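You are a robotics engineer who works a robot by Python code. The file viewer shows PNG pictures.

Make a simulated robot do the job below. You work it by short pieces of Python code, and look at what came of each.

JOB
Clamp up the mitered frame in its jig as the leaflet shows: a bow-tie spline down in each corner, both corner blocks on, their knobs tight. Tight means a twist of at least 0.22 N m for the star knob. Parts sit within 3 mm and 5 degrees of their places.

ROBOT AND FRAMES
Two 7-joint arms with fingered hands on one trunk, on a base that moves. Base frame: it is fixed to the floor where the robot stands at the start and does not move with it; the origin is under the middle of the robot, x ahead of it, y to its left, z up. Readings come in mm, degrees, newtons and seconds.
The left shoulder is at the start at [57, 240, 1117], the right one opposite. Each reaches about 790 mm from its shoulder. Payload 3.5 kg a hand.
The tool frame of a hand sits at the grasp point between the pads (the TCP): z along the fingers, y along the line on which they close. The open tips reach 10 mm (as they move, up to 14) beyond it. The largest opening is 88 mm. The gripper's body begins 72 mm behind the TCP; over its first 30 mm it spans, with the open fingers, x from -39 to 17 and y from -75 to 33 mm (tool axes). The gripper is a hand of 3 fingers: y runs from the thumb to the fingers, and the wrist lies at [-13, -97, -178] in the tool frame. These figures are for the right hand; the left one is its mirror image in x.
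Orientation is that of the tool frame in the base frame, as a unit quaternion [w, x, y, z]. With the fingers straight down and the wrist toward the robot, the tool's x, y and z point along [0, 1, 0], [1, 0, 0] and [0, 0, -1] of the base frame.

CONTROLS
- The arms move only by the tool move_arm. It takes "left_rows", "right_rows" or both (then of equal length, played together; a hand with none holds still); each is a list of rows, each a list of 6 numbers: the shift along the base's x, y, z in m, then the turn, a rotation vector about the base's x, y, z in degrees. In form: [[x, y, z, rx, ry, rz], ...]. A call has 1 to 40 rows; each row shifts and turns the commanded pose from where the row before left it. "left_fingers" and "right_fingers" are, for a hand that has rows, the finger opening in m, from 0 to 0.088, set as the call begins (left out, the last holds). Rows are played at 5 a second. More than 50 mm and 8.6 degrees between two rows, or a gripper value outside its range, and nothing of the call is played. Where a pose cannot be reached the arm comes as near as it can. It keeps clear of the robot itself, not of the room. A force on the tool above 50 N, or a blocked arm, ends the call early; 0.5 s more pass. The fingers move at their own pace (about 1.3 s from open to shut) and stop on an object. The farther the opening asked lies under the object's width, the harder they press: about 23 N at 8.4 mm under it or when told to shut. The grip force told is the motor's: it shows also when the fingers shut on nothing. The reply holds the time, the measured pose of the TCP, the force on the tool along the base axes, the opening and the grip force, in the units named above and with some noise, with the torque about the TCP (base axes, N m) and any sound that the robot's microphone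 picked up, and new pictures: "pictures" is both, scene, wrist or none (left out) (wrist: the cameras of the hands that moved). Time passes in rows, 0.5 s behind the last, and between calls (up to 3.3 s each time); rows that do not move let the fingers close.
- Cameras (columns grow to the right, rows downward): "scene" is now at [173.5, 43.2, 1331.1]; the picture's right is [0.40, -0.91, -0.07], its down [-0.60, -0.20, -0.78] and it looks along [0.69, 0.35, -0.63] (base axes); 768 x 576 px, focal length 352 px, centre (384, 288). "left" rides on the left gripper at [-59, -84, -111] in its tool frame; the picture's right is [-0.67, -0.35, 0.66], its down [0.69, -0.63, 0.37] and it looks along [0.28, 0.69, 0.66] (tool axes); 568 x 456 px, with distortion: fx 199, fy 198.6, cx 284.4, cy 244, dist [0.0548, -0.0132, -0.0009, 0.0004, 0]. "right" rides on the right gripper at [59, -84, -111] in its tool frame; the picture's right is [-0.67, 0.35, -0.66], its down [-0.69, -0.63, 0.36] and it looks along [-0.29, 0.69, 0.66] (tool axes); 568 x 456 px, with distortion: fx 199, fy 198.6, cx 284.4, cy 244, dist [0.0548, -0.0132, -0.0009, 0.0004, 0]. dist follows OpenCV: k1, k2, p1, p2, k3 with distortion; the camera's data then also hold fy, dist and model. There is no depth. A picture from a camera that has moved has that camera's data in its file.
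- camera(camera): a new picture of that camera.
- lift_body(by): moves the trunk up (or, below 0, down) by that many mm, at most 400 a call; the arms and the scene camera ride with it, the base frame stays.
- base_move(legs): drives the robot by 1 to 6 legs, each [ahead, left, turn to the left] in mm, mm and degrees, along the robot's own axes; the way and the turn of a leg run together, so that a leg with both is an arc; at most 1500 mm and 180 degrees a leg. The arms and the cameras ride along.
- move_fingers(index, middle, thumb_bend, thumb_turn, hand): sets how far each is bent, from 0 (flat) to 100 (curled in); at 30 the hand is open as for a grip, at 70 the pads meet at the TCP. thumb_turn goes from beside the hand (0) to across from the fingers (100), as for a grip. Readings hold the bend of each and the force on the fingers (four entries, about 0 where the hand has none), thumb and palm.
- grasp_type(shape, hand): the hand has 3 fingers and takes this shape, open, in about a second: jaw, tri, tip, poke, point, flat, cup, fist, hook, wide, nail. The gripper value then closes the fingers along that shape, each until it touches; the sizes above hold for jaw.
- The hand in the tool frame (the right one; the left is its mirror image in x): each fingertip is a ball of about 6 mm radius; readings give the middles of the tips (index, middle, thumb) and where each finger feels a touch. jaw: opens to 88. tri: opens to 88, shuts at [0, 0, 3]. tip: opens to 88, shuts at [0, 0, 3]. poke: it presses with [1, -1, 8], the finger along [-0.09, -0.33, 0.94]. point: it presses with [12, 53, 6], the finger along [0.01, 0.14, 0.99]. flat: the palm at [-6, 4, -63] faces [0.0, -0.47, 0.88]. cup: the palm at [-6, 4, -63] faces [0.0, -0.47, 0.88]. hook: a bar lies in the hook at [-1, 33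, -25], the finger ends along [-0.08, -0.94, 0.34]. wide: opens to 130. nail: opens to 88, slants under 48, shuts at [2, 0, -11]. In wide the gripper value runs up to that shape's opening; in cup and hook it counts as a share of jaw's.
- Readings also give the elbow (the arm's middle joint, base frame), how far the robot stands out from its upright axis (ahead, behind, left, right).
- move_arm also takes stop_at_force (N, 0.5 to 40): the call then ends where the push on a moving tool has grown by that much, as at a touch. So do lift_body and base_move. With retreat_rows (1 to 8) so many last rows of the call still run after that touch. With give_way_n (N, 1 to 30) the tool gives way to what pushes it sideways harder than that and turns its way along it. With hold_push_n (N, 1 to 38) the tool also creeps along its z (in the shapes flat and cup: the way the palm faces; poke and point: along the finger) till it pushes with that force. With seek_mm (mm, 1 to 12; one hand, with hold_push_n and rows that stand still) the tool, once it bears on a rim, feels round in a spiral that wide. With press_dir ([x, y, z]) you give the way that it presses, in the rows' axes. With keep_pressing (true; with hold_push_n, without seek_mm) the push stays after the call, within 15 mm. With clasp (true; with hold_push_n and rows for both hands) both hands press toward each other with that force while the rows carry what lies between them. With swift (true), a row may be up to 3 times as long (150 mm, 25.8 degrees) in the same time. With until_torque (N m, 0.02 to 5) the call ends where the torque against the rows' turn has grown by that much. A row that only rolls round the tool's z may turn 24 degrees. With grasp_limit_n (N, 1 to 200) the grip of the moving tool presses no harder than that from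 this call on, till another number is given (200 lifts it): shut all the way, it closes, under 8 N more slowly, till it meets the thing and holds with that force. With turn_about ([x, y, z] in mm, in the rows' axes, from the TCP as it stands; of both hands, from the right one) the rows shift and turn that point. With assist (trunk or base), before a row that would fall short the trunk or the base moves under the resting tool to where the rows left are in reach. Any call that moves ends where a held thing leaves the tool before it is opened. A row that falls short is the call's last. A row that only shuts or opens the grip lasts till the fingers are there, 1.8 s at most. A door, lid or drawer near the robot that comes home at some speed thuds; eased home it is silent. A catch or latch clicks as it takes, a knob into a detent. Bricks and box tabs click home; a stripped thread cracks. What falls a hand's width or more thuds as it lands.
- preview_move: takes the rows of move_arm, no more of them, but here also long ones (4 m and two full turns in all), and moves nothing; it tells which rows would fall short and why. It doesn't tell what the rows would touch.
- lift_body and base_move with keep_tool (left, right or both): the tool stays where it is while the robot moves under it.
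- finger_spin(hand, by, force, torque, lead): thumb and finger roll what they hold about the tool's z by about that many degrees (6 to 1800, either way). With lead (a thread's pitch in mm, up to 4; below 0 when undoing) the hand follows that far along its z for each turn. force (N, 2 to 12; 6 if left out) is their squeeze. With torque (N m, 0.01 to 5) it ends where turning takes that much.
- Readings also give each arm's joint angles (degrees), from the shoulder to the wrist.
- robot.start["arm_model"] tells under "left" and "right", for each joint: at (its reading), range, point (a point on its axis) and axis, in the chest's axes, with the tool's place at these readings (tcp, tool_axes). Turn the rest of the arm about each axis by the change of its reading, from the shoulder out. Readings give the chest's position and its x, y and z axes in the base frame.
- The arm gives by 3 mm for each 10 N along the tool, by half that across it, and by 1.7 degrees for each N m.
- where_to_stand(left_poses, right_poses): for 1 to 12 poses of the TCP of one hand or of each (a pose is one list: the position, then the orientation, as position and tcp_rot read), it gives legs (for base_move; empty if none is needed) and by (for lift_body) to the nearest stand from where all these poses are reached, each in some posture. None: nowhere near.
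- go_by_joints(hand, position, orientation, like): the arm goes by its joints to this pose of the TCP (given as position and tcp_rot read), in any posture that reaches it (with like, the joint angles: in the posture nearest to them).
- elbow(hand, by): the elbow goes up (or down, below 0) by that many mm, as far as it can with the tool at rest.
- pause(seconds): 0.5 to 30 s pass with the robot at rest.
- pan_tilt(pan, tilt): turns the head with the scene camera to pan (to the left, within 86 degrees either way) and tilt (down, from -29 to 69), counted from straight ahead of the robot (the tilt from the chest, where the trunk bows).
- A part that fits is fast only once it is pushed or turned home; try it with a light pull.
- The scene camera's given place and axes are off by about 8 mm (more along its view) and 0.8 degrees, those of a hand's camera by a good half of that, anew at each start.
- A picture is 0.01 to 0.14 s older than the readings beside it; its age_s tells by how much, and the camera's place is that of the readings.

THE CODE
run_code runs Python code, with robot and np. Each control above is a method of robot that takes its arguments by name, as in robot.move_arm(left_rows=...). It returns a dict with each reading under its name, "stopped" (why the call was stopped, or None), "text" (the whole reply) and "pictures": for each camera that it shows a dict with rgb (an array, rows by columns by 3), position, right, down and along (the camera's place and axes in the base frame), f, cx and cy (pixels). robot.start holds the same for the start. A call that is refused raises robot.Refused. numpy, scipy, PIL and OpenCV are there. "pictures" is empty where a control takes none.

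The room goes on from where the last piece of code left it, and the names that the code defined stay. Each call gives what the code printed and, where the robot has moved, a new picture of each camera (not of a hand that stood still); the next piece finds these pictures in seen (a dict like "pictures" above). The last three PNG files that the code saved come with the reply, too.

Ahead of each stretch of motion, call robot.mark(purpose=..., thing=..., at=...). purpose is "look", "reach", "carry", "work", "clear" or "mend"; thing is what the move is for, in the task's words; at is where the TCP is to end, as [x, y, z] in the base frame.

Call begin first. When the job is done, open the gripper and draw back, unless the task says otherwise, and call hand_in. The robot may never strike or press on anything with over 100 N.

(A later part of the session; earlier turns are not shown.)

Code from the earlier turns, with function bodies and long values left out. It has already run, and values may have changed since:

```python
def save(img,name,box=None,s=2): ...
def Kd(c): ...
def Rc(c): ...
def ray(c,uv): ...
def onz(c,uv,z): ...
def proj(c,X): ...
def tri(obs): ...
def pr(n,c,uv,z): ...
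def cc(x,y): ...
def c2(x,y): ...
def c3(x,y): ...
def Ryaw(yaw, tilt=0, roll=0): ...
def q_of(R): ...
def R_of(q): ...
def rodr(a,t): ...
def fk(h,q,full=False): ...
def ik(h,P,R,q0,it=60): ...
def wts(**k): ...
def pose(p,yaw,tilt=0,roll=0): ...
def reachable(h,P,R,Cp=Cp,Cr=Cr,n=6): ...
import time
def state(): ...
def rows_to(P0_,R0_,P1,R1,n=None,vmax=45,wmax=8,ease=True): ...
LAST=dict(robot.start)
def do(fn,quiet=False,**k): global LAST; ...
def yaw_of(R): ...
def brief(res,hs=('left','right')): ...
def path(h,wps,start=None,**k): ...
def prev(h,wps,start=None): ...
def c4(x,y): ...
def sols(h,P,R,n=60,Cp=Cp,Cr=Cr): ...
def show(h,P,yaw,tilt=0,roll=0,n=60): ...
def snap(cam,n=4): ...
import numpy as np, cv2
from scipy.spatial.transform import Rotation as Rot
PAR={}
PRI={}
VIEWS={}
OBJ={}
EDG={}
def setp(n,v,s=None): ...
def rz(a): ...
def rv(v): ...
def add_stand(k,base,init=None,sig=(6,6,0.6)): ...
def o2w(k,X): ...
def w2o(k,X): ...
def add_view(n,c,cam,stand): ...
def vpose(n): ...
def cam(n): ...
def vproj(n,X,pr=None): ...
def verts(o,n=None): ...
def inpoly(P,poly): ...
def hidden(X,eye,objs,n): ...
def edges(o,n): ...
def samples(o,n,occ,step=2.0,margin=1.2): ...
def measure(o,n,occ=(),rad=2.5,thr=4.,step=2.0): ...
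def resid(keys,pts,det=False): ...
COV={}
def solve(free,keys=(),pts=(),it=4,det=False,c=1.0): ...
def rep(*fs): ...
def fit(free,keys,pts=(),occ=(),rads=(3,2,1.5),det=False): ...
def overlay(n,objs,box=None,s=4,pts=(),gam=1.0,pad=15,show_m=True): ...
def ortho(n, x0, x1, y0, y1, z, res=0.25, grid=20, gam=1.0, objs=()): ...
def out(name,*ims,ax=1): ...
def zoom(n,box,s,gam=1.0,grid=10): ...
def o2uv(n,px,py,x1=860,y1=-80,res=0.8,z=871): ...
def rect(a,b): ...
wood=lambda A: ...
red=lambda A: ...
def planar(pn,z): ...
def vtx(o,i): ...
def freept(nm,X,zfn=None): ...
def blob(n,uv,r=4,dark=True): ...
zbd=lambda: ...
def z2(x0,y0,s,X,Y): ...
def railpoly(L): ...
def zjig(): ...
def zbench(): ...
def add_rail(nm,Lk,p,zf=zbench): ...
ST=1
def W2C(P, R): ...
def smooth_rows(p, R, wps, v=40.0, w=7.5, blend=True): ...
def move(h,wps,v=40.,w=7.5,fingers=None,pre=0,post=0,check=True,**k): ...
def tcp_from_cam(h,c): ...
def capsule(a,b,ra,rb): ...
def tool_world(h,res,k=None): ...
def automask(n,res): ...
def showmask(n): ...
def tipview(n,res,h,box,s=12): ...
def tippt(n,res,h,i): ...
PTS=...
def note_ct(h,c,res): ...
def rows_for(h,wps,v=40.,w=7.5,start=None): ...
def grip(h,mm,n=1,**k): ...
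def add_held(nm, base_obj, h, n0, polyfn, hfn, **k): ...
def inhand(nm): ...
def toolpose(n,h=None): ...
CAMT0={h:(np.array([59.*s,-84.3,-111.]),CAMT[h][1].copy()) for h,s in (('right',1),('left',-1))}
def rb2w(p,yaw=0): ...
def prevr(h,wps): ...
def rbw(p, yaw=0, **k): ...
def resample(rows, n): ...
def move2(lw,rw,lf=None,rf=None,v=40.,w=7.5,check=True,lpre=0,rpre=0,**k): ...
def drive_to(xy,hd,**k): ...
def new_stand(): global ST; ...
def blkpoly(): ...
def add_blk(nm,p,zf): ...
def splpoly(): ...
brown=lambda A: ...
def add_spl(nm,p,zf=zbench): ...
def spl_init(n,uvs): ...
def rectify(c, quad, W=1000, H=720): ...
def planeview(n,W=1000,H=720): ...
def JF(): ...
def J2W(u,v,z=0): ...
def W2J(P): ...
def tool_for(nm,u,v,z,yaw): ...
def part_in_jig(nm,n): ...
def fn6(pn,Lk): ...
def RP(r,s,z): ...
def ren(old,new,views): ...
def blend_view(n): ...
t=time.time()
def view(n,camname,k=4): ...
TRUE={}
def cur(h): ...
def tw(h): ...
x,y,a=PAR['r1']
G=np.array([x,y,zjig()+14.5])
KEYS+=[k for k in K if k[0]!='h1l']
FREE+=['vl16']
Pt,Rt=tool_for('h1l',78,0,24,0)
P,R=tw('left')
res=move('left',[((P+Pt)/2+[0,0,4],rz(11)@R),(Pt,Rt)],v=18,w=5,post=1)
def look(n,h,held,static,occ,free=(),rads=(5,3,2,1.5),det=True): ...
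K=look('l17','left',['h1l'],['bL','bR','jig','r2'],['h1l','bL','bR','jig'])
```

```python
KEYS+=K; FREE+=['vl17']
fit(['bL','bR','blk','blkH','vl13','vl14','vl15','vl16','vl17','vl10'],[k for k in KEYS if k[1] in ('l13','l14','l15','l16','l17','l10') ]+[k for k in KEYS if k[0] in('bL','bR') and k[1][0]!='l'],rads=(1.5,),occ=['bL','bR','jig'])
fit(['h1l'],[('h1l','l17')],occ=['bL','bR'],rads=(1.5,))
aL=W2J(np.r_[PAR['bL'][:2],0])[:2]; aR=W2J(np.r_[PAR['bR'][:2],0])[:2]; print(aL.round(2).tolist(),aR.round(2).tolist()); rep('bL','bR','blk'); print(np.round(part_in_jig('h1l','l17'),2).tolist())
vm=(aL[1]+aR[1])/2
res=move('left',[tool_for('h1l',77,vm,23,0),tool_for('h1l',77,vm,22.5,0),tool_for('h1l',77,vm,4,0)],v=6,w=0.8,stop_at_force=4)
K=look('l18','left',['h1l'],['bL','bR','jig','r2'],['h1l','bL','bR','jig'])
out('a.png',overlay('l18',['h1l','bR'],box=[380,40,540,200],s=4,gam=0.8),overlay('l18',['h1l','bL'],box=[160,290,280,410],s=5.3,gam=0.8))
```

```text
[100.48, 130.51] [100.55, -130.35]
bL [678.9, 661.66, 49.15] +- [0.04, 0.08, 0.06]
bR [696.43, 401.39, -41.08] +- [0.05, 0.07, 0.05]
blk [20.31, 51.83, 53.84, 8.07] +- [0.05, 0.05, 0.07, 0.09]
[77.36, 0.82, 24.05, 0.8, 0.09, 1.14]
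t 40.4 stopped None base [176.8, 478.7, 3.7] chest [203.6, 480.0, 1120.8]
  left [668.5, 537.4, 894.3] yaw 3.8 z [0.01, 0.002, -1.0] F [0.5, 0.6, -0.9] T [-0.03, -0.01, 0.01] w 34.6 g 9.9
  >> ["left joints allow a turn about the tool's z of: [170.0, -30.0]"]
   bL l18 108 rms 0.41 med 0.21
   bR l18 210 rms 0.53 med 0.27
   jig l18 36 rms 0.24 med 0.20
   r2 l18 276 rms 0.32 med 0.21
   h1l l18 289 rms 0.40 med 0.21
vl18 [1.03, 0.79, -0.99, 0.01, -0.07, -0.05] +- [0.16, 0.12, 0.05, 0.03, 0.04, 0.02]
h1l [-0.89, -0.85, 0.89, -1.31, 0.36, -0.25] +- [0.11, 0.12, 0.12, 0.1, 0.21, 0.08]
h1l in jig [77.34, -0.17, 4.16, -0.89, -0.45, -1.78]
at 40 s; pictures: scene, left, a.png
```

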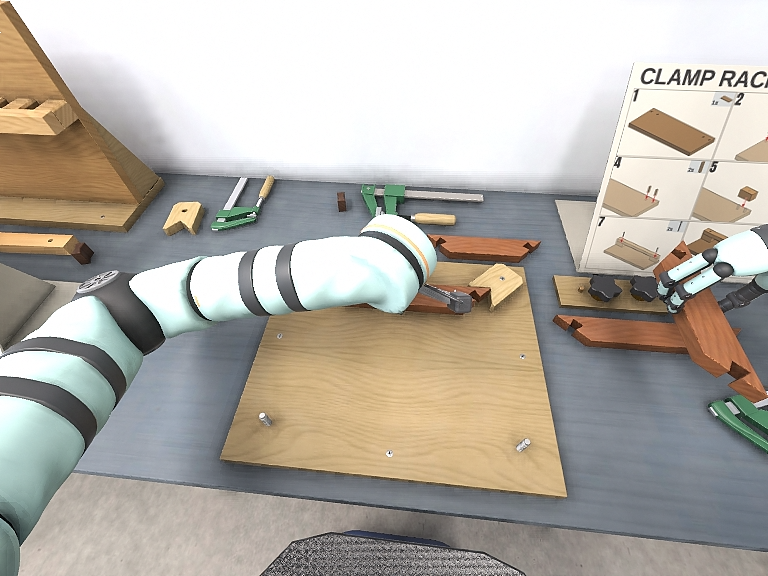

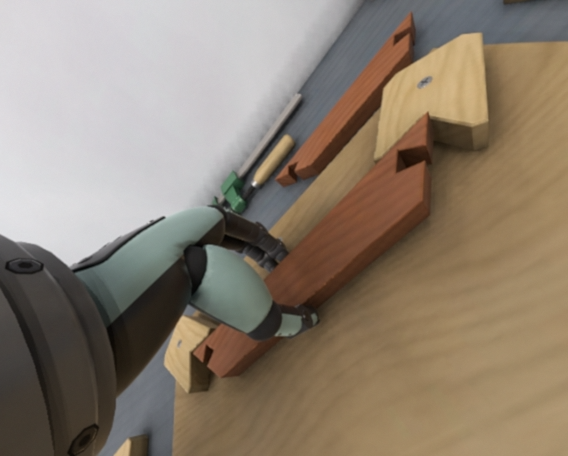

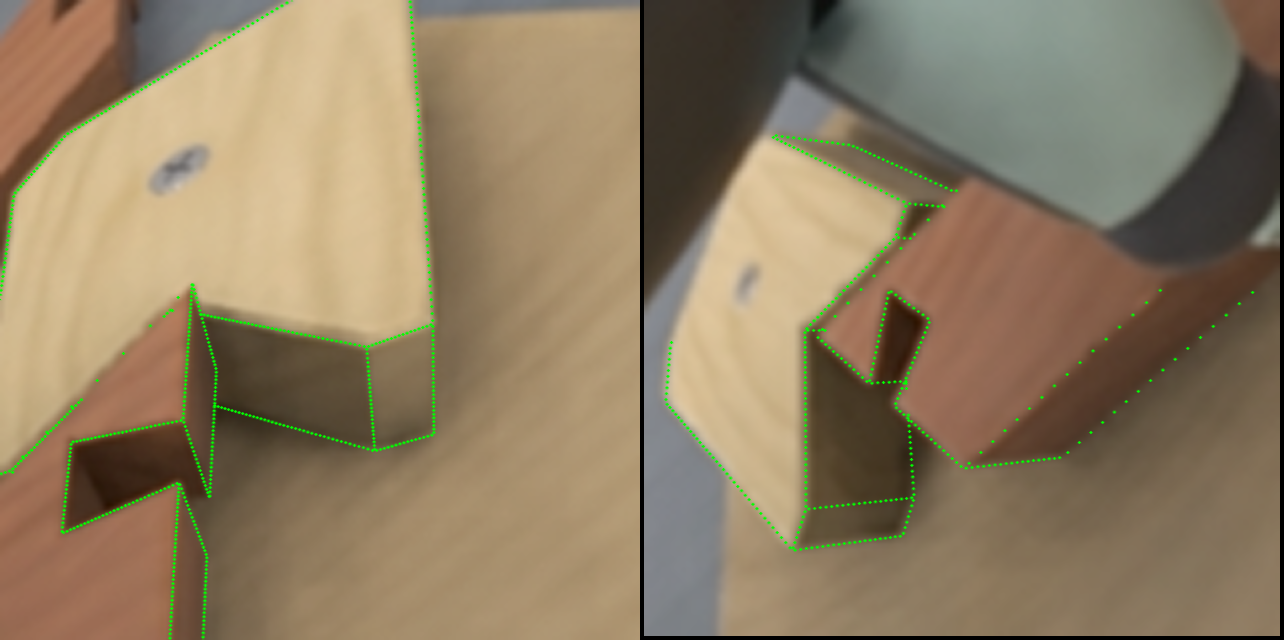

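```python
def nudge(h,d,rot=(0,0,0),n=None,v=3.,fingers=None,post=1,**k):
    # small relative move in jig axes
    Rj=rz(PAR['jig'][2]-PAR['st%s'%ST][2]); dd=Rj@np.array(d,float); rr=Rj@np.array(rot,float)
    n=n or max(1,int(np.ceil(max(np.linalg.norm(dd)/v,np.linalg.norm(rr)/2))))
    return [[float(a) for a in np.r_[dd/n/1000,rr/n]]]*n
def play(h,rows,fingers=None,**k):
    a={h+'_rows':rows}
    if fingers is not None: a[h+'_fingers']=fingers/1000
    res=do('move_arm',quiet=True,**a,**k); brief(res,(h,)); print('  ff',res[h+'_finger forces'],'mean',res.get(h+'_mean force')); return res
Z=[[0.]*6]
res=play('left',nudge('left',[0,0.25,-4.2],[0.5,0,0.3],v=2.5)+nudge('left',[4.0,0,-0.6],v=2)+Z*3)
K=look('l19','left',['h1l'],['bL','bR','jig','r2'],['h1l','bL','bR','jig'])
out('a.png',overlay('l19',['h1l','bR'],box=[380,40,540,200],s=4,gam=0.8),overlay('l19',['h1l','bL'],box=[160,290,280,410],s=5.3,gam=0.8))
```

```text
t 42.2 stopped None base [176.8, 478.7, 3.7] chest [203.2, 480.0, 1120.9]
  left [669.9, 537.4, 888.5] yaw 3.7 z [0.018, 0.013, -1.0] F [-0.2, -0.4, 1.8] T [-0.01, 0.04, 0.02] w 34.0 g 8.2
  >> ["left joints allow a turn about the tool's z of: [170.0, -30.0]"]
  ff [4.6, 3.5, 0.0, 0.0, 8.4, 0.1] mean [-0.99, 0.25, 1.63]
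   bL l19 111 rms 0.40 med 0.30
   bR l19 242 rms 0.32 med 0.22
   jig l19 36 rms 0.22 med 0.15
   r2 l19 279 rms 0.26 med 0.16
   h1l l19 282 rms 0.35 med 0.17
vl19 [0.67, -0.49, -0.2, -0.11, -0.05, -0.1] +- [0.15, 0.1, 0.04, 0.02, 0.04, 0.02]
h1l [-1.3, -0.67, 1.05, -0.12, 1.52, 0.68] +- [0.1, 0.12, 0.12, 0.1, 0.19, 0.08]
h1l in jig [80.35, -0.37, 0.3, 0.03, 0.34, 0.0]
at 42 s; pictures: scene, left, a.png
```

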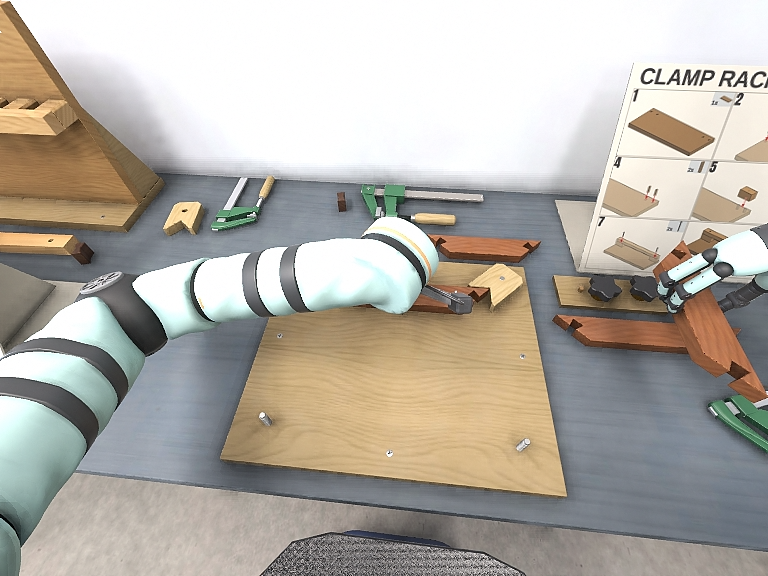

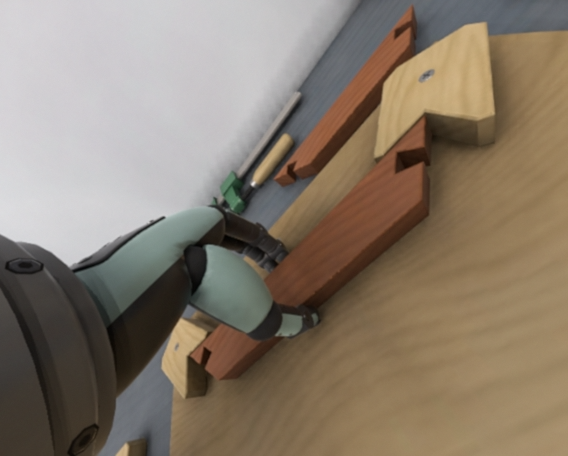

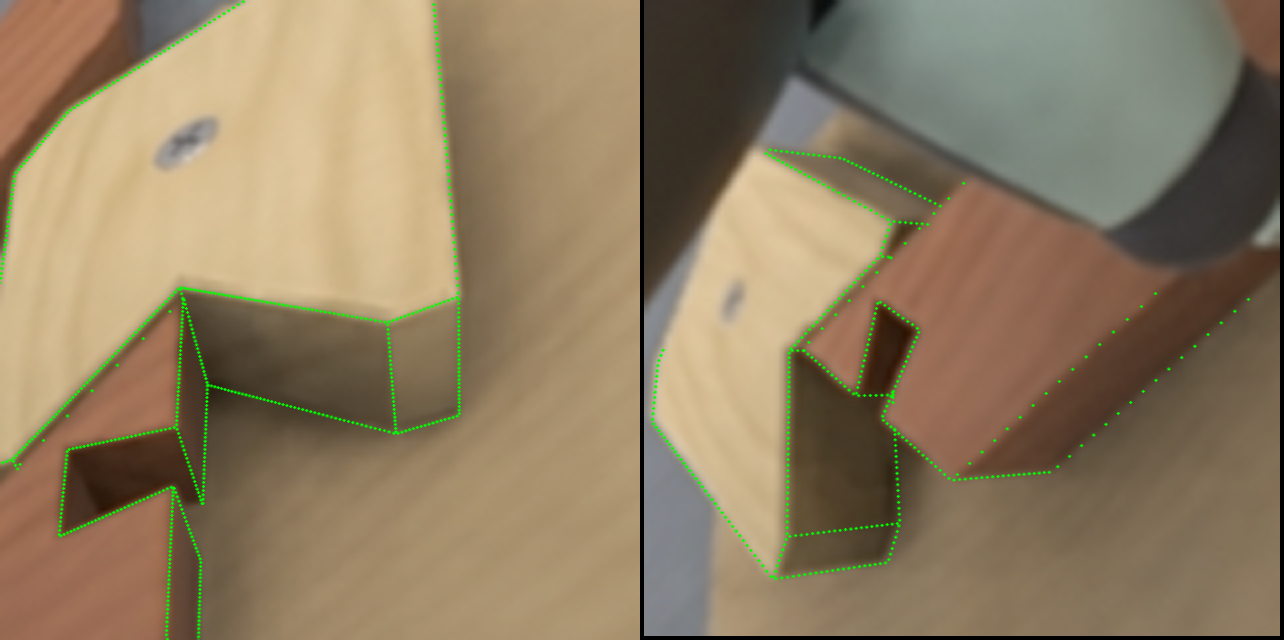

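```python
KEYS+=K; FREE+=['vl19']
pj=part_in_jig('h1l','l19'); w=J2W(pj[0],pj[1]); PAR['r1'][:]=[w[0],w[1],PAR['jig'][2]+pj[3]]
ren('r1','r1m',['l14','s14','l15']); add_rail('r1m','Ll',[729.98,588.8,-17.11],zjig); FREE.append('r1m'); setp('r1',PAR['r1'],30)
robot.mark(purpose="clear",thing="long frame rail (back)",at=list(w2o(ST,rbw([400,300,1000])[0])))
res=play('left',Z+Z,fingers=56)
view('r20','right'); fit(['h4r'],[('h4r','r20')],rads=(3,2,1.5),det=True); rep('h4r')
P,R=tw('left'); Pt,Rt=tool_for('h4r',-7,-107.5,25,-90); Pr,Rr=tw('right')
robot.mark(purpose="carry",thing="short frame rail (right side)",at=list(w2o(ST,tool_for('h4r',0,-110,0,-90)[0])))
res=move2([(P+[0,0,25],R),(P+[-15,25,75],R),rbw([400,300,1000],0)],[(Pt+[3,-40,35],Rt),(Pt,Rt)],v=32,rpre=4)
if res:
    print(res['right_finger forces'],res['left_elbow'])
    view('s21','scene'); view('l21','left')
    fit(['r1','vs21'],[('r1','s21'),('bL','s21'),('jig','s21'),('r2','s21')],occ=['bL','bR','r1'],rads=(2,1.5)); print('r1 by scene',W2J(np.r_[PAR['r1'][:2],0])[:2].round(2).tolist(),PAR['r1'][2]-PAR['jig'][2])
    K=look('r21','right',['h4r'],['bL','bR','jig','r1'],['h4r','bL','bR','jig','r1'])
    out('a.png',overlay('r21',['h4r','bL','bR','jig','r1'],box=[0,60,420,420],s=3,gam=0.8))
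```

```text
t 43.7 stopped None base [176.8, 478.7, 3.7] chest [203.0, 478.9, 1121.6]
  left [670.6, 538.3, 888.5] yaw 3.9 z [0.017, 0.012, -1.0] F [0.5, -0.6, -0.1] T [0.03, -0.02, -0.01] w 56.2 g 0.2
  >> ["left joints allow a turn about the tool's z of: [170.0, -30.0]"]
  ff [0.0, 0.0, 0.0, 0.0, 0.0, 0.1] mean [-0.03, 0.27, 0.62]
   h4r r20 256 rms 0.29 med 0.17
h4r [-0.03, 1.79, -0.5, 1.04, -0.12, -0.7] +- [0.11, 0.07, 0.12, 0.13, 0.2, 0.09]
t 46.8 stopped None base [176.8, 478.7, 3.7] chest [202.4, 481.1, 1121.1]
  left [557.3, 804.9, 1001.2] yaw 4.1 z [0.003, -0.003, -1.0] F [-0.7, 0.8, -0.3] T [0.01, 0.03, -0.01] w 55.8 g 0.0
  right [589.7, 426.8, 915.7] yaw 94.7 z [-0.024, -0.003, -1.0] F [-0.3, -0.8, -0.8] T [-0.01, -0.01, 0.04] w 34.6 g 12.0
  >> ["left joints allow a turn about the tool's z of: [100.0, -50.0]", "right joints allow a turn about the tool's z of: [110.0, -80.0]"]
[6.7, 5.6, 0.0, 0.0, 12.3, 0.1] [282.7, 1020.6, 1086.6]
r1 by scene [80.75, -0.52] 0.008983793269311313
   bR r21 141 rms 0.39 med 0.23
   jig r21 131 rms 0.20 med 0.10
   r1 r21 26 rms 0.56 med 0.44
   h4r r21 238 rms 0.33 med 0.15
vr21 [-0.26, -0.63, 0.02, 0.06, -0.1, 0.12] +- [0.23, 0.18, 0.07, 0.03, 0.04, 0.04]
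h4r [0.15, 2.3, -0.52, 1.12, -0.52, 0.17] +- [0.12, 0.07, 0.13, 0.14, 0.21, 0.09]
h4r in jig [-7.55, -105.57, 24.2, -89.28, -0.62, -0.11]
at 47 s; pictures: scene, right, left, a.png
```

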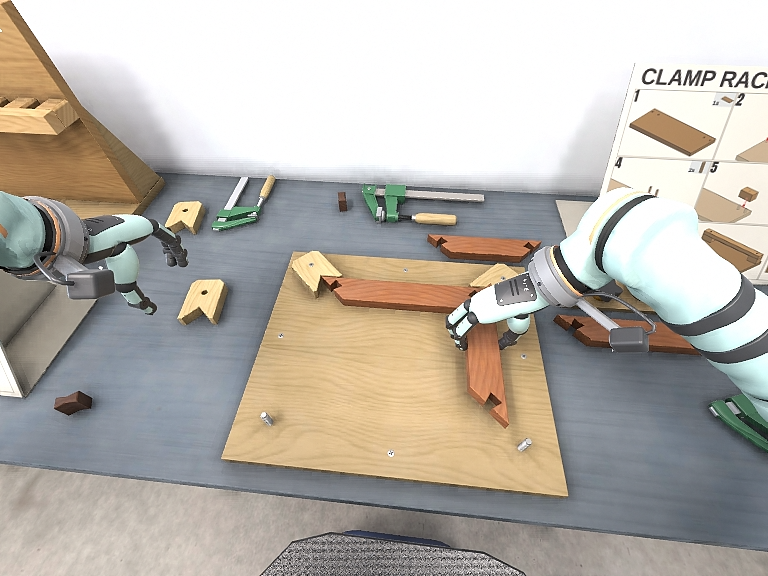

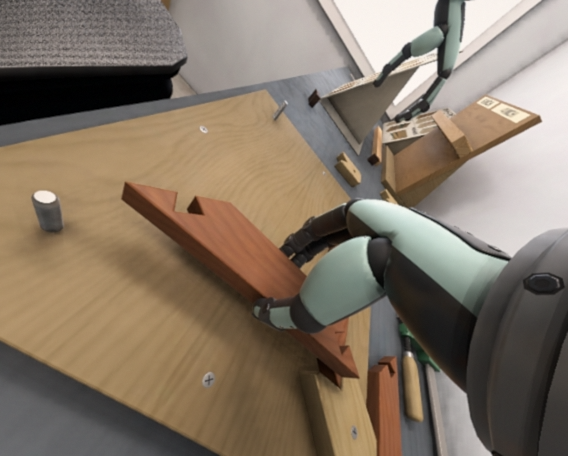

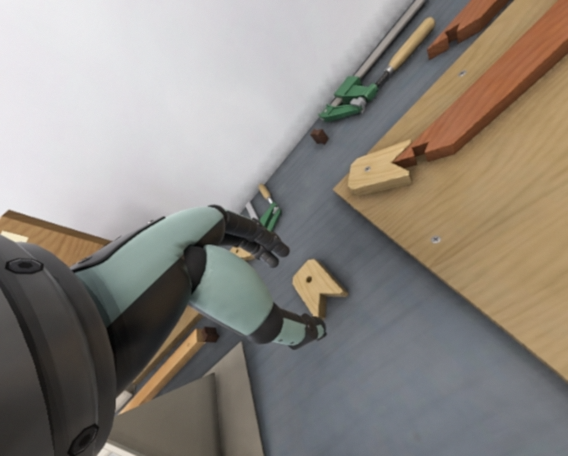

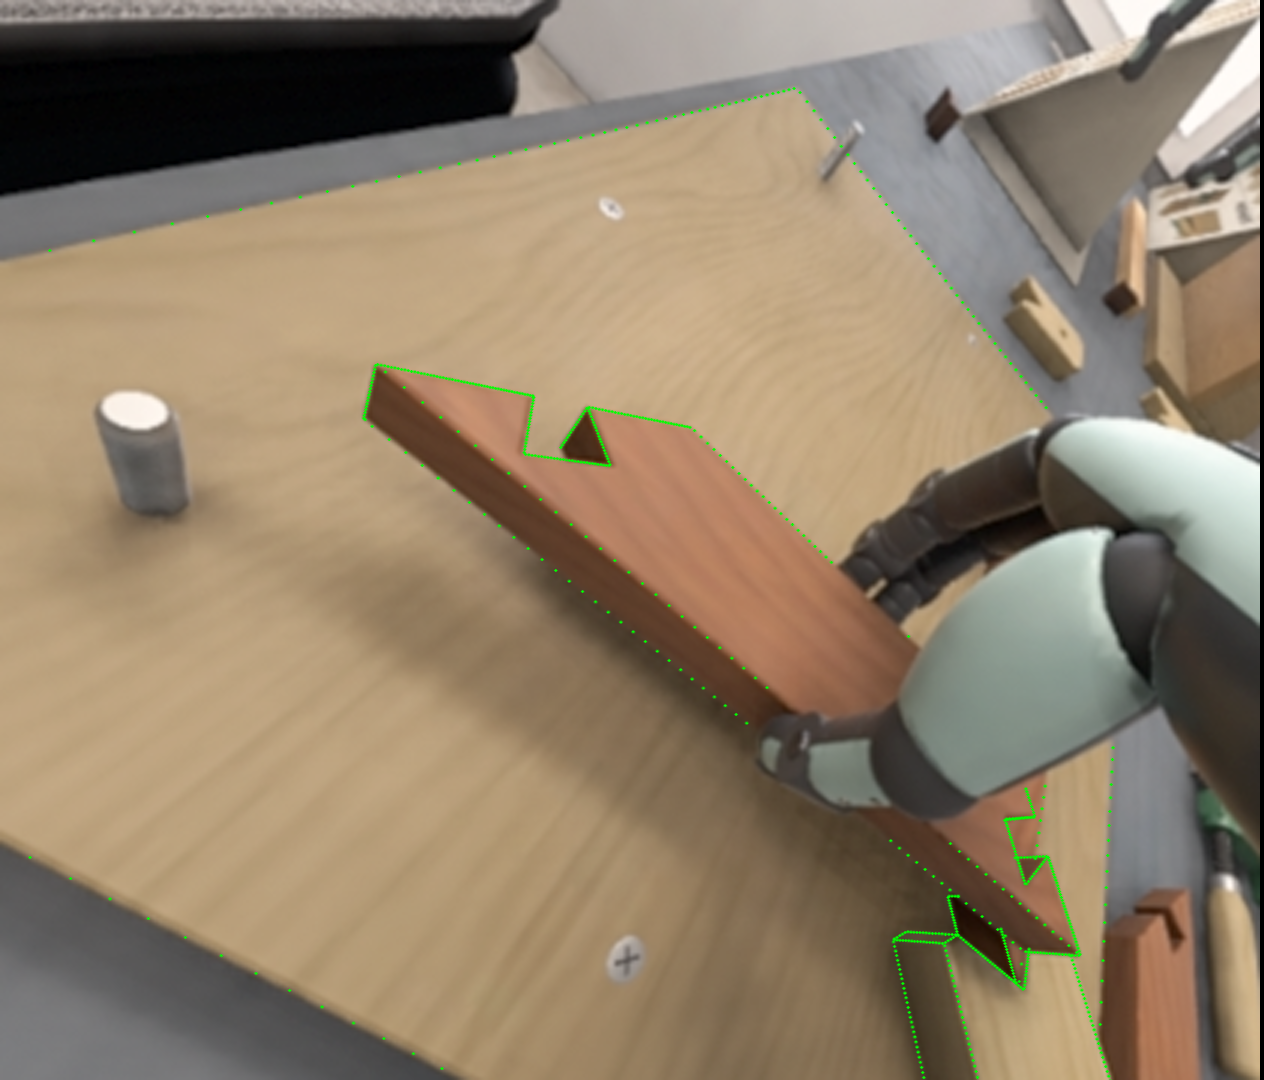

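```python
KEYS+=K+[('r1','s21'),('bL','s21'),('jig','s21'),('r2','s21')]; FREE+=['vr21','vs21']
def circ(r,n=12): t=np.arange(n)*2*np.pi/n; return r/np.cos(np.pi/n)**0.5*np.c_[np.cos(t),np.sin(t)]
setp('scR',4.,1)
for nm,p in dict(scF=(150,0),scN=(-150,0),scL=(0,180),scRt=(0,-180)).items():
    setp(nm,p,3); OBJ[nm]=dict(fn=(lambda nm:lambda n:(circ(PAR['scR'][0],8),0.01,np.eye(3),J2W(*PAR[nm])))(nm),bot=False,vert=False)
out('a.png',*[zoom(n,[int(u[0])-12,int(u[1])-12,int(u[0])+12,int(u[1])+12],12,grid=5) for n,o in [('r21','scRt'),('r21','scN'),('s21','scN'),('s21','scL')] for u in [vproj(n,J2W(*PAR[o]))[0]]])
for n,o in [('r21','scRt'),('r21','scN'),('s21','scN'),('s21','scL')]: print(n,o,vproj(n,J2W(*PAR[o]))[0])
res=move('right',[tool_for('h4r',-6,-107.8,10,-90),tool_for('h4r',-4,-108.6,2.5,-90)],v=9,w=1.5,post=1); print(res['right_finger forces'])
K=look('r22','right',['h4r'],['bR','jig','r1','r2'],['h4r','bL','bR','jig','r1'])
out('b.png',overlay('r22',['h4r','bR','jig','r1'],box=[230,290,400,456],s=5,gam=0.8))
```

```text
r21 scRt [197.  398.3]
r21 scN [194.7 121.3]
s21 scN [389.8 461.9]
s21 scL [273.9 334.9]
t 48.2 stopped None base [176.8, 478.7, 3.7] chest [202.3, 481.2, 1121.1]
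  right [593.8, 422.0, 894.6] yaw 94.1 z [-0.026, 0.007, -1.0] F [0.2, -0.5, -0.6] T [0.02, -0.01, -0.01] w 34.6 g 12.8
  >> ["right joints allow a turn about the tool's z of: [110.0, -90.0]"]
[6.7, 5.7, 0.0, 0.1, 12.2, 0.1]
   bR r22 185 rms 0.42 med 0.26
   jig r22 130 rms 0.24 med 0.12
   r1 r22 35 rms 0.61 med 0.34
   r2 r22 101 rms 0.39 med 0.21
   h4r r22 231 rms 0.32 med 0.13
vr22 [-0.4, -0.65, 0.6, 0.09, -0.1, 0.01] +- [0.14, 0.13, 0.05, 0.03, 0.03, 0.03]
h4r [0.03, 2.29, -0.51, 1.17, -0.45, 0.26] +- [0.11, 0.07, 0.13, 0.15, 0.21, 0.1]
h4r in jig [-4.27, -109.2, 3.04, -89.76, -0.06, -0.11]
at 48 s; pictures: scene, right, a.png, b.png
```

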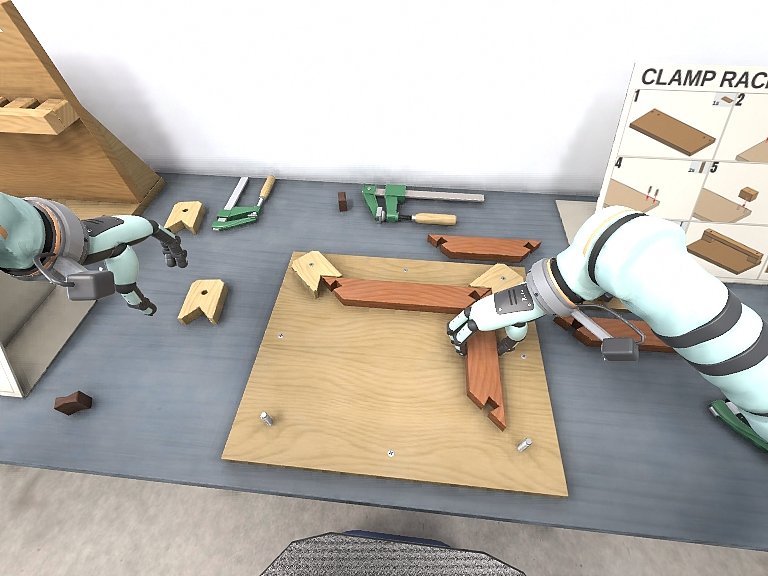

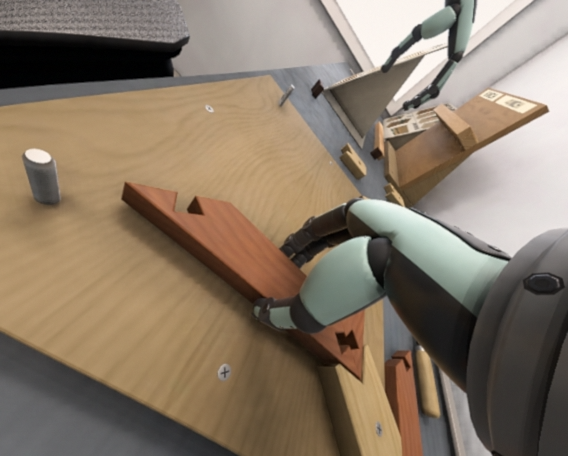

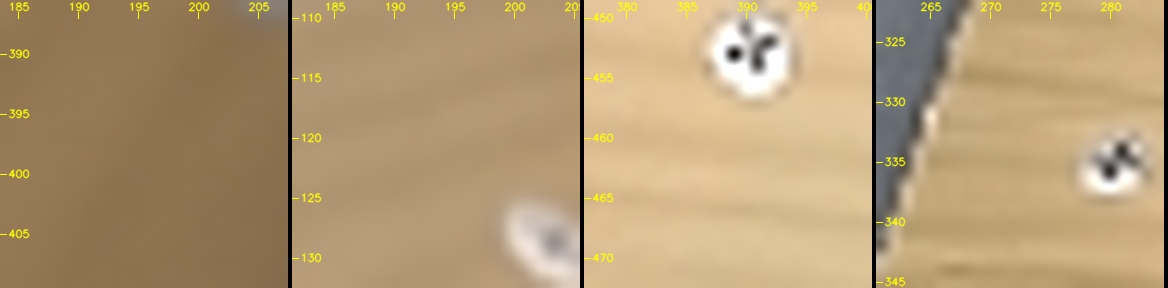

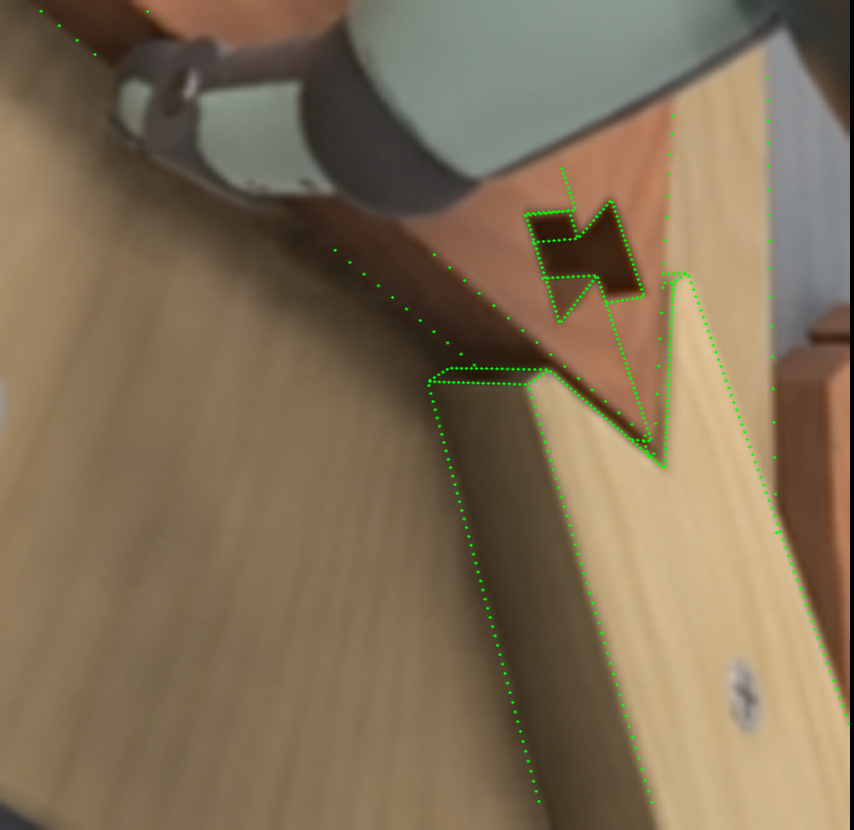

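```python
KEYS+=K; FREE+=['vr22']
for nm,p in dict(scF=(143,0),scN=(-143,0),scL=(0,173),scRt=(0,-173)).items(): setp(nm,p,3)
KS=[(o,n) for o,ns in dict(scF=['s9','l9','l21','s21'],scN=['s9','s21','r21','r22','r9'],scL=['s9','s21','l21'],scRt=['s9','r21','r22','s21']).items() for n in ns]
fit(['scF','scN','scL','scRt','scR'],KS,rads=(2.5,1.5),occ=['r1']); rep('scF','scN','scL','scRt','scR'); KEYS+=KS; FREE+=['scF','scN','scL','scRt','scR','vl21']
res=play('right',nudge('right',[4.8,-1.15,-2.0],[0,0,-0.24],v=2)+nudge('right',[0.1,0,-1.9],v=1)+Z*3)
K=look('r23','right',['h4r'],['bR','jig','r1','r2','scN','scRt'],['h4r','bL','bR','jig','r1'])
out('b.png',overlay('r23',['h4r','bR','jig','r1'],box=[280,300,400,420],s=6,gam=0.8),zoom('r23',[280,300,400,420],6,gam=0.8,grid=0))
```

```text
scF [142.21, -0.44] +- [0.64, 0.6]
scN [-142.55, -1.35] +- [2.85, 1.15]
scL [-1.55, 173.21] +- [1.39, 0.87]
scRt [-0.24, -172.34] +- [0.28, 0.38]
scR [2.88] +- [0.26]
t 49.8 stopped None base [176.8, 478.7, 3.7] chest [202.0, 481.4, 1121.1]
  right [598.4, 421.9, 892.3] yaw 94.2 z [-0.024, 0.005, -1.0] F [0.3, 0.1, 2.6] T [-0.02, -0.02, 0.04] w 34.6 g 12.7
  >> ["right joints allow a turn about the tool's z of: [110.0, -90.0]"]
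  ff [7.3, 5.4, 0.0, 0.0, 12.0, 0.1] mean [-0.04, 0.65, 2.89]
   bR r23 192 rms 0.43 med 0.28
   jig r23 128 rms 0.26 med 0.12
   r1 r23 52 rms 0.50 med 0.29
   r2 r23 100 rms 0.37 med 0.22
   scN r23 1 rms 1.18 med 1.18
   scRt r23 4 rms 0.96 med 0.62
   h4r r23 230 rms 0.37 med 0.16
vr23 [-0.12, -0.82, 0.26, 0.03, -0.05, 0.13] +- [0.13, 0.12, 0.05, 0.03, 0.03, 0.02]
h4r [-0.12, 2.37, -0.25, 0.99, -0.75, -0.16] +- [0.12, 0.07, 0.13, 0.15, 0.21, 0.1]
h4r in jig [0.34, -109.55, 0.5, -90.11, -0.35, -0.26]
at 50 s; pictures: scene, right, b.png
```

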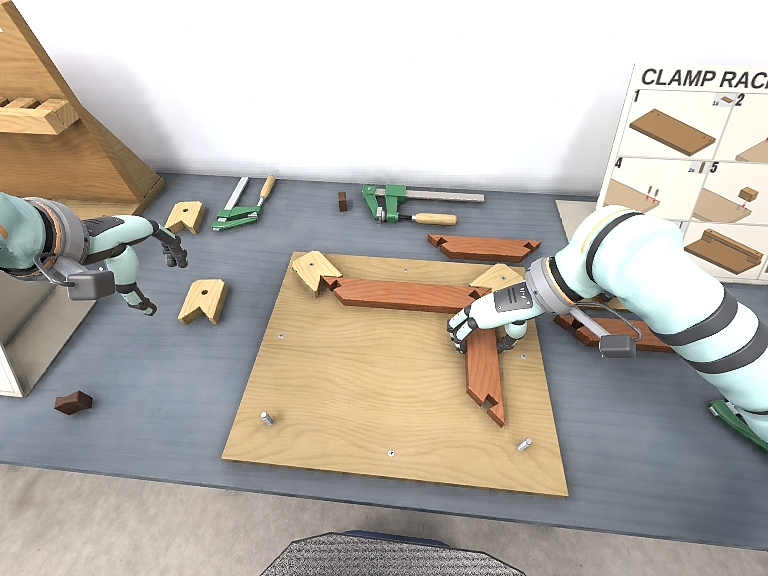

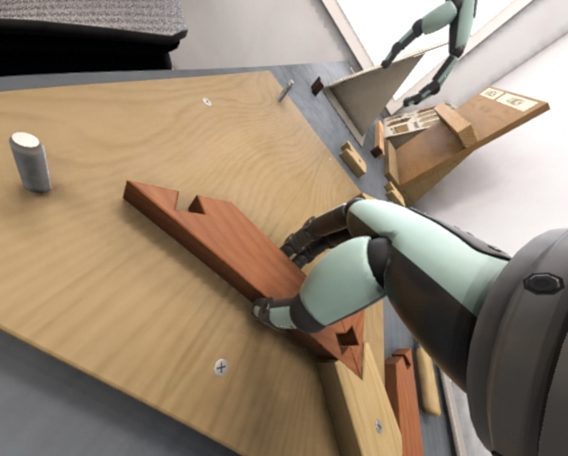

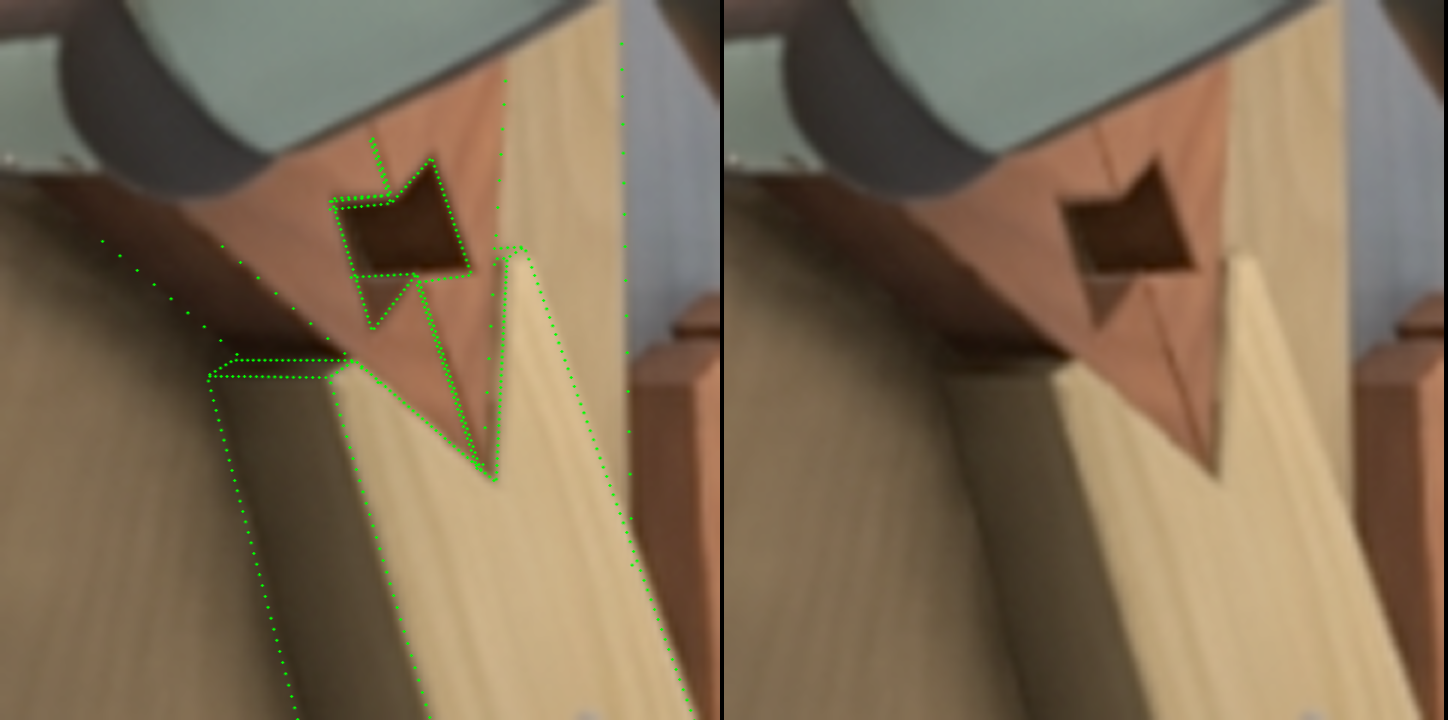

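```python
KEYS+=[k for k in K if k[0]!='r1']; FREE+=['vr23']
pj=part_in_jig('h4r','r23'); w=J2W(pj[0],pj[1])
ren('r4','r4o',['s5','r5','r6','s6']); add_rail('r4o','Ls',PAR['r4'].copy()); FREE.append('r4o'); add_rail('r4','Ls',[w[0],w[1],PAR['jig'][2]+pj[3]],zjig)
robot.mark(purpose="clear",thing="short frame rail (right side)",at=list(w2o(ST,tw('right')[0]+[0,0,50])))
res=play('right',Z+Z,fingers=53)
view('r24','right'); K=[(o,'r24') for o in ['r4','r1','bR','jig','r2']]
fit(['vr24','r4'],K,occ=['r4','r1','bR','jig'],rads=(2,1.5)); TRUE['right']=('r24',LAST)
def pj_(o): return np.round(np.r_[W2J(np.r_[PAR[o][:2],0])[:2],PAR[o][2]-PAR['jig'][2]],2).tolist()
print('r4 after release',pj_('r4'))
x,y,a=PAR['r2']; G=np.array([x+0.7,y,zbench()+14.3]); P,R=tw('right')
robot.mark(purpose="reach",thing="short frame rail (left side)",at=list(w2o(ST,G)))
res=move('right',[(P+[0,0,25],R),(P+[20,0,55],rz(-12)@R),(G+[-25,0,75],Ryaw(a+8)),(G+[0,0,45],Ryaw(a))],v=32)
view('s25','scene'); view('l25','left'); view('r25','right')
K25=[(o,'r25') for o in ['r2','r1','bR','jig','r4']]+[(o,'s25') for o in ['r1','r4','bL','jig']]+[(o,'l25') for o in ['r1','bL','jig','bA']]
fit(['vr25','vs25','vl25','r4','r1'],K25,occ=['r4','r1','bR','bL','jig'],rads=(3,2,1.5),det=True); TRUE['right']=('r25',LAST); rep('vr25'); print(pj_('r4'),pj_('r1'))
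out('a.png',overlay('r25',['r2','r1','bR','jig','r4'],box=[0,60,420,456],s=2.6,gam=0.8))
```

```text
t 51.4 stopped None base [176.8, 478.7, 3.7] chest [202.3, 481.2, 1121.1]
  right [598.6, 421.1, 889.9] yaw 94.1 z [-0.024, 0.003, -1.0] F [0.2, 0.1, -0.4] T [-0.01, -0.05, 0.0] w 51.7 g 0.1
  >> ["right joints allow a turn about the tool's z of: [110.0, -90.0]"]
  ff [0.0, 0.0, 0.1, 0.0, 0.1, 0.1] mean [-0.15, 0.17, 0.84]
r4 after release [0.17, -109.67, -89.96]
t 54.8 stopped None base [176.8, 478.7, 3.7] chest [201.5, 481.1, 1120.8]
  right [807.9, 413.9, 917.8] yaw 4.5 z [0.006, -0.005, -1.0] F [-0.5, -0.5, -0.2] T [0.0, -0.01, 0.0] w 51.8 g 0.0
  >> ["right joints allow a turn about the tool's z of: [60.0, -110.0]"]
   r2 r25 250 rms 0.21 med 0.11
   r1 r25 2 rms 2.01 med 2.01
   bR r25 157 rms 0.29 med 0.18
   jig r25 30 rms 0.23 med 0.22
   r1 s25 227 rms 0.38 med 0.18
   r4 s25 208 rms 0.35 med 0.23
   bL s25 86 rms 0.45 med 0.17
   jig s25 298 rms 0.26 med 0.12
   r1 l25 177 rms 0.32 med 0.15
   bL l25 131 rms 0.61 med 0.16
   jig l25 128 rms 0.60 med 0.41
   bA l25 88 rms 0.32 med 0.16
vr25 [-0.84, -1.7, -0.16, -0.02, -0.08, -0.07] +- [0.18, 0.18, 0.11, 0.06, 0.06, 0.04]
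[0.51, -110.58, -90.04] [81.02, -0.58, 0.15]
at 55 s; pictures: scene, right, a.png
```

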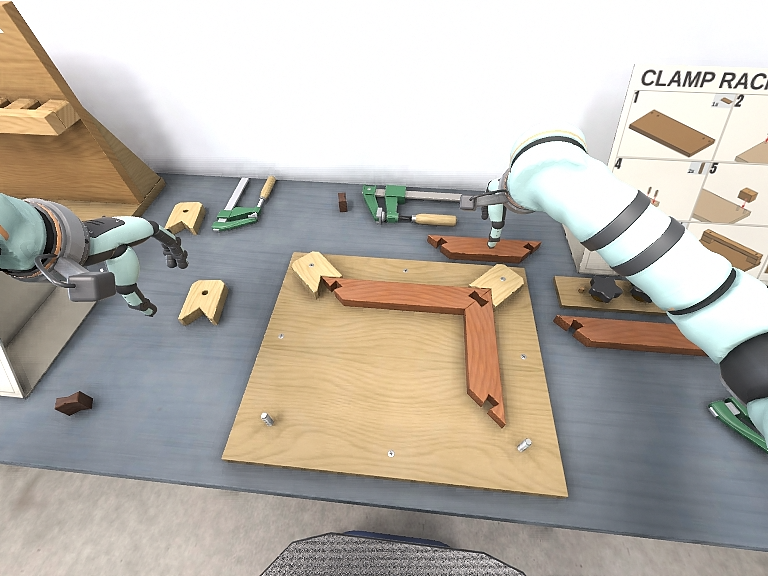

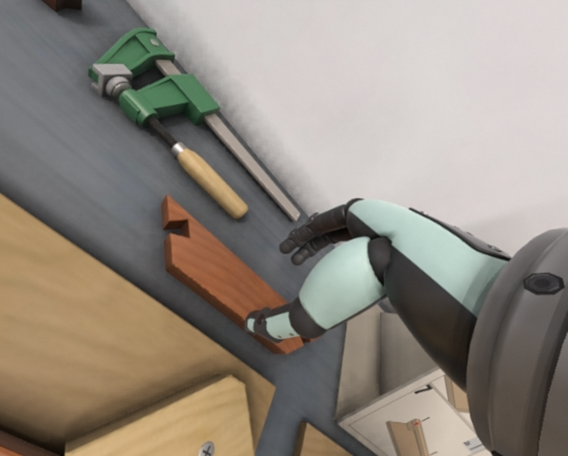

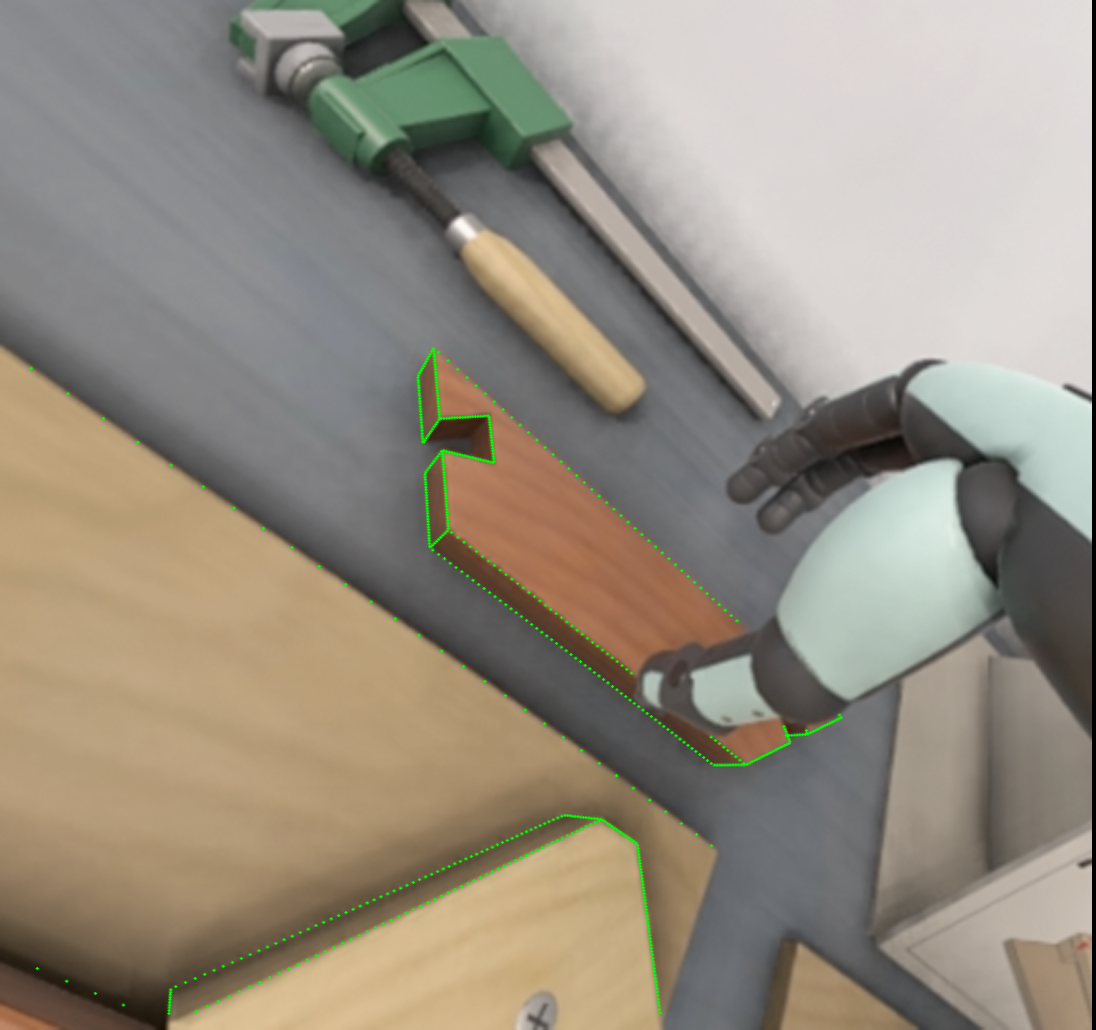

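```python
def solve(free,keys=(),pts=(),it=4,det=False,c=1.0):
    free=list(dict.fromkeys(free)); sz=[len(PAR[f]) for f in free]
    keys=[k for k in dict.fromkeys(keys) if k in EDG and len(EDG[k][2])]; pts=list(pts)
    ln=[len(EDG[k][2]) for k in keys]; off=np.r_[0,np.cumsum(ln)].astype(int); nk=off[-1]
    def put(x):
        i=0
        for f,s in zip(free,sz): PAR[f]=x[i:i+s].copy(); i+=s
    def aff(f):
        if f[0]=='v' and f[1:] in VIEWS: return [i for i,k in enumerate(keys) if k[1]==f[1:] or f[1:] in VIEWS[k[1]].get('mate',{}).values()]
        if f in OBJ and f!='jig': return [i for i,k in enumerate(keys) if k[0]==f]
        if f[0]=='m' and f[1:] in ('left','right','scene'): return [i for i,k in enumerate(keys) if VIEWS[k[1]]['cam']==f[1:]]
        if f[:2]=='st' and f[2:].isdigit(): return [i for i,k in enumerate(keys) if VIEWS[k[1]]['st']==int(f[2:])]
        if f in ('h1','h2','h3','h4','bh1','bh2'): return []
        return list(range(len(keys)))
    A={f:aff(f) for f in free}
    x=np.concatenate([PAR[f] for f in free])
    mu=np.concatenate([PRI[f][0] if f in PRI else PAR[f] for f in free]); sg=np.concatenate([PRI[f][1] if f in PRI else np.ones(len(PAR[f]))*100 for f in free])
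    for k in range(it):
        put(x); r=resid(keys,pts); Jm=np.zeros((len(r),len(x))); i=0
        for f,s in zip(free,sz):
            ks=[keys[j] for j in A[f]]; idx=np.concatenate([np.arange(off[j],off[j+1]) for j in A[f]]+[np.arange(nk,len(r))]).astype(int)
            for j in range(s):
                PAR[f][j]+=1e-3; Jm[idx,i+j]=(resid(ks,pts)-r[idx])/1e-3; PAR[f][j]-=1e-3
            i+=s
        dx=np.zeros(len(x))
        for _ in range(6):
            w=1/(1+((r+Jm@dx)/(c*(4 if (k==0 and _<2) else 1)))**2)
            H=Jm.T@(Jm*w[:,None])+np.diag(1/sg**2); dx=-np.linalg.solve(H,Jm.T@(w*r)+(x-mu)/sg**2)
        x=x+dx
    put(x); sd=np.sqrt(np.diag(np.linalg.inv(H))); i=0
    for f,s in zip(free,sz): COV[f]=sd[i:i+s]; i+=s
    if det: resid(keys,pts,True)
setp('gz',0.3,0.5); PAR['gz'][0]=0
def planar(pn,z): 
    p=PAR[pn]; return rz(p[2]),np.array([p[0],p[1],z+PAR['gz'][0]])
def _zj(): return PAR['zb'][0]+PAR['gz'][0]+PAR['jigD'][2]
zjig.__code__=_zj.__code__
def _zbd(): return PAR['zb'][0]+PAR['gz'][0]+PAR['boardD'][2]
zbd.__code__=_zbd.__code__
KEYS+=K+K25; FREE+=['vr24','vr25','vs25','vl25','gz','r4']
KEYS[:]=[k for k in dict.fromkeys(KEYS) if k[0] not in ('scF','scN','scL','scRt')]; FREE[:]=[f for f in dict.fromkeys(FREE) if f not in ('scF','scN','scL','scRt','scR','vl21')]
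t=time.time(); solve(FREE,KEYS,PTS,it=2); print(time.time()-t)
for k in K25: measure(*k,occ=['r4','r1','bR','bL','jig'],rad=1.5)
solve(FREE,KEYS,PTS,it=1); resid(K25,(),True)
rep('mleft','mright','mscene','st2','zb','gz','jig','W','T','Ll','Ls','jigD','blkH','sock','r2','vr25','vl25','vr23','vr22','vr21')
for o in ('bL','bR','r1','r4'): print(o,pj_(o))
```

```text
11.32419228553772
   r2 r25 249 rms 0.20 med 0.11
   r1 r25 4 rms 0.18 med 0.13
   bR r25 158 rms 0.20 med 0.14
   jig r25 30 rms 0.09 med 0.06
   r1 s25 233 rms 0.39 med 0.17
   r4 s25 208 rms 0.38 med 0.20
   bL s25 87 rms 0.44 med 0.19
   jig s25 297 rms 0.25 med 0.13
   r1 l25 176 rms 0.30 med 0.13
   bL l25 130 rms 0.62 med 0.14
   jig l25 128 rms 0.62 med 0.25
   bA l25 88 rms 0.33 med 0.17
mleft [-0.08, -0.98, 2.31, -0.16, 0.23, 0.13] +- [0.4, 0.38, 0.52, 0.05, 0.04, 0.04]
mright [-0.35, 1.83, 4.31, -0.25, 0.24, -0.09] +- [0.4, 0.32, 0.49, 0.05, 0.04, 0.05]
mscene [-9.37, -7.42, -2.42, -0.45, -0.25, -1.17] +- [0.39, 0.46, 0.5, 0.03, 0.04, 0.04]
st2 [-0.74, -3.56, -0.42] +- [0.47, 0.42, 0.04]
zb [857.7] +- [0.54]
gz [1.02] +- [0.09]
jig [587.49, 524.77, 3.82] +- [0.64, 0.44, 0.06]
W [39.82] +- [0.03]
T [17.19] +- [0.06]
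Ll [259.92] +- [0.1]
Ls [199.78] +- [0.09]
jigD [329.84, 390.09, 17.24] +- [0.1, 0.11, 0.09]
blkH [19.05] +- [0.08]
sock [28.24, 4.86, 7.79, 13.33] +- [0.04, 0.04, 0.06, 0.04]
r2 [805.11, 404.35, 4.28] +- [0.57, 0.56, 0.06]
vr25 [-0.32, -1.05, -0.15, -0.06, -0.06, -0.07] +- [0.36, 0.36, 0.32, 0.07, 0.07, 0.05]
vl25 [-0.34, -0.13, -0.45, 0.07, -0.01, 0.03] +- [0.37, 0.32, 0.33, 0.06, 0.07, 0.04]
vr23 [0.14, -0.14, 0.15, 0.01, -0.03, 0.08] +- [0.27, 0.28, 0.24, 0.04, 0.05, 0.04]
vr22 [-0.09, 0.05, 0.48, 0.07, -0.08, -0.03] +- [0.27, 0.28, 0.24, 0.04, 0.05, 0.04]
vr21 [-0.14, -0.03, -0.13, 0.02, -0.05, 0.07] +- [0.3, 0.29, 0.25, 0.05, 0.05, 0.05]
bL [100.24, 130.31, 45.14]
bR [100.26, -130.51, -44.86]
r1 [80.21, -0.57, -0.03]
r4 [0.53, -110.15, -89.98]
at 55 s; pictures: none, as the robot has not moved
```

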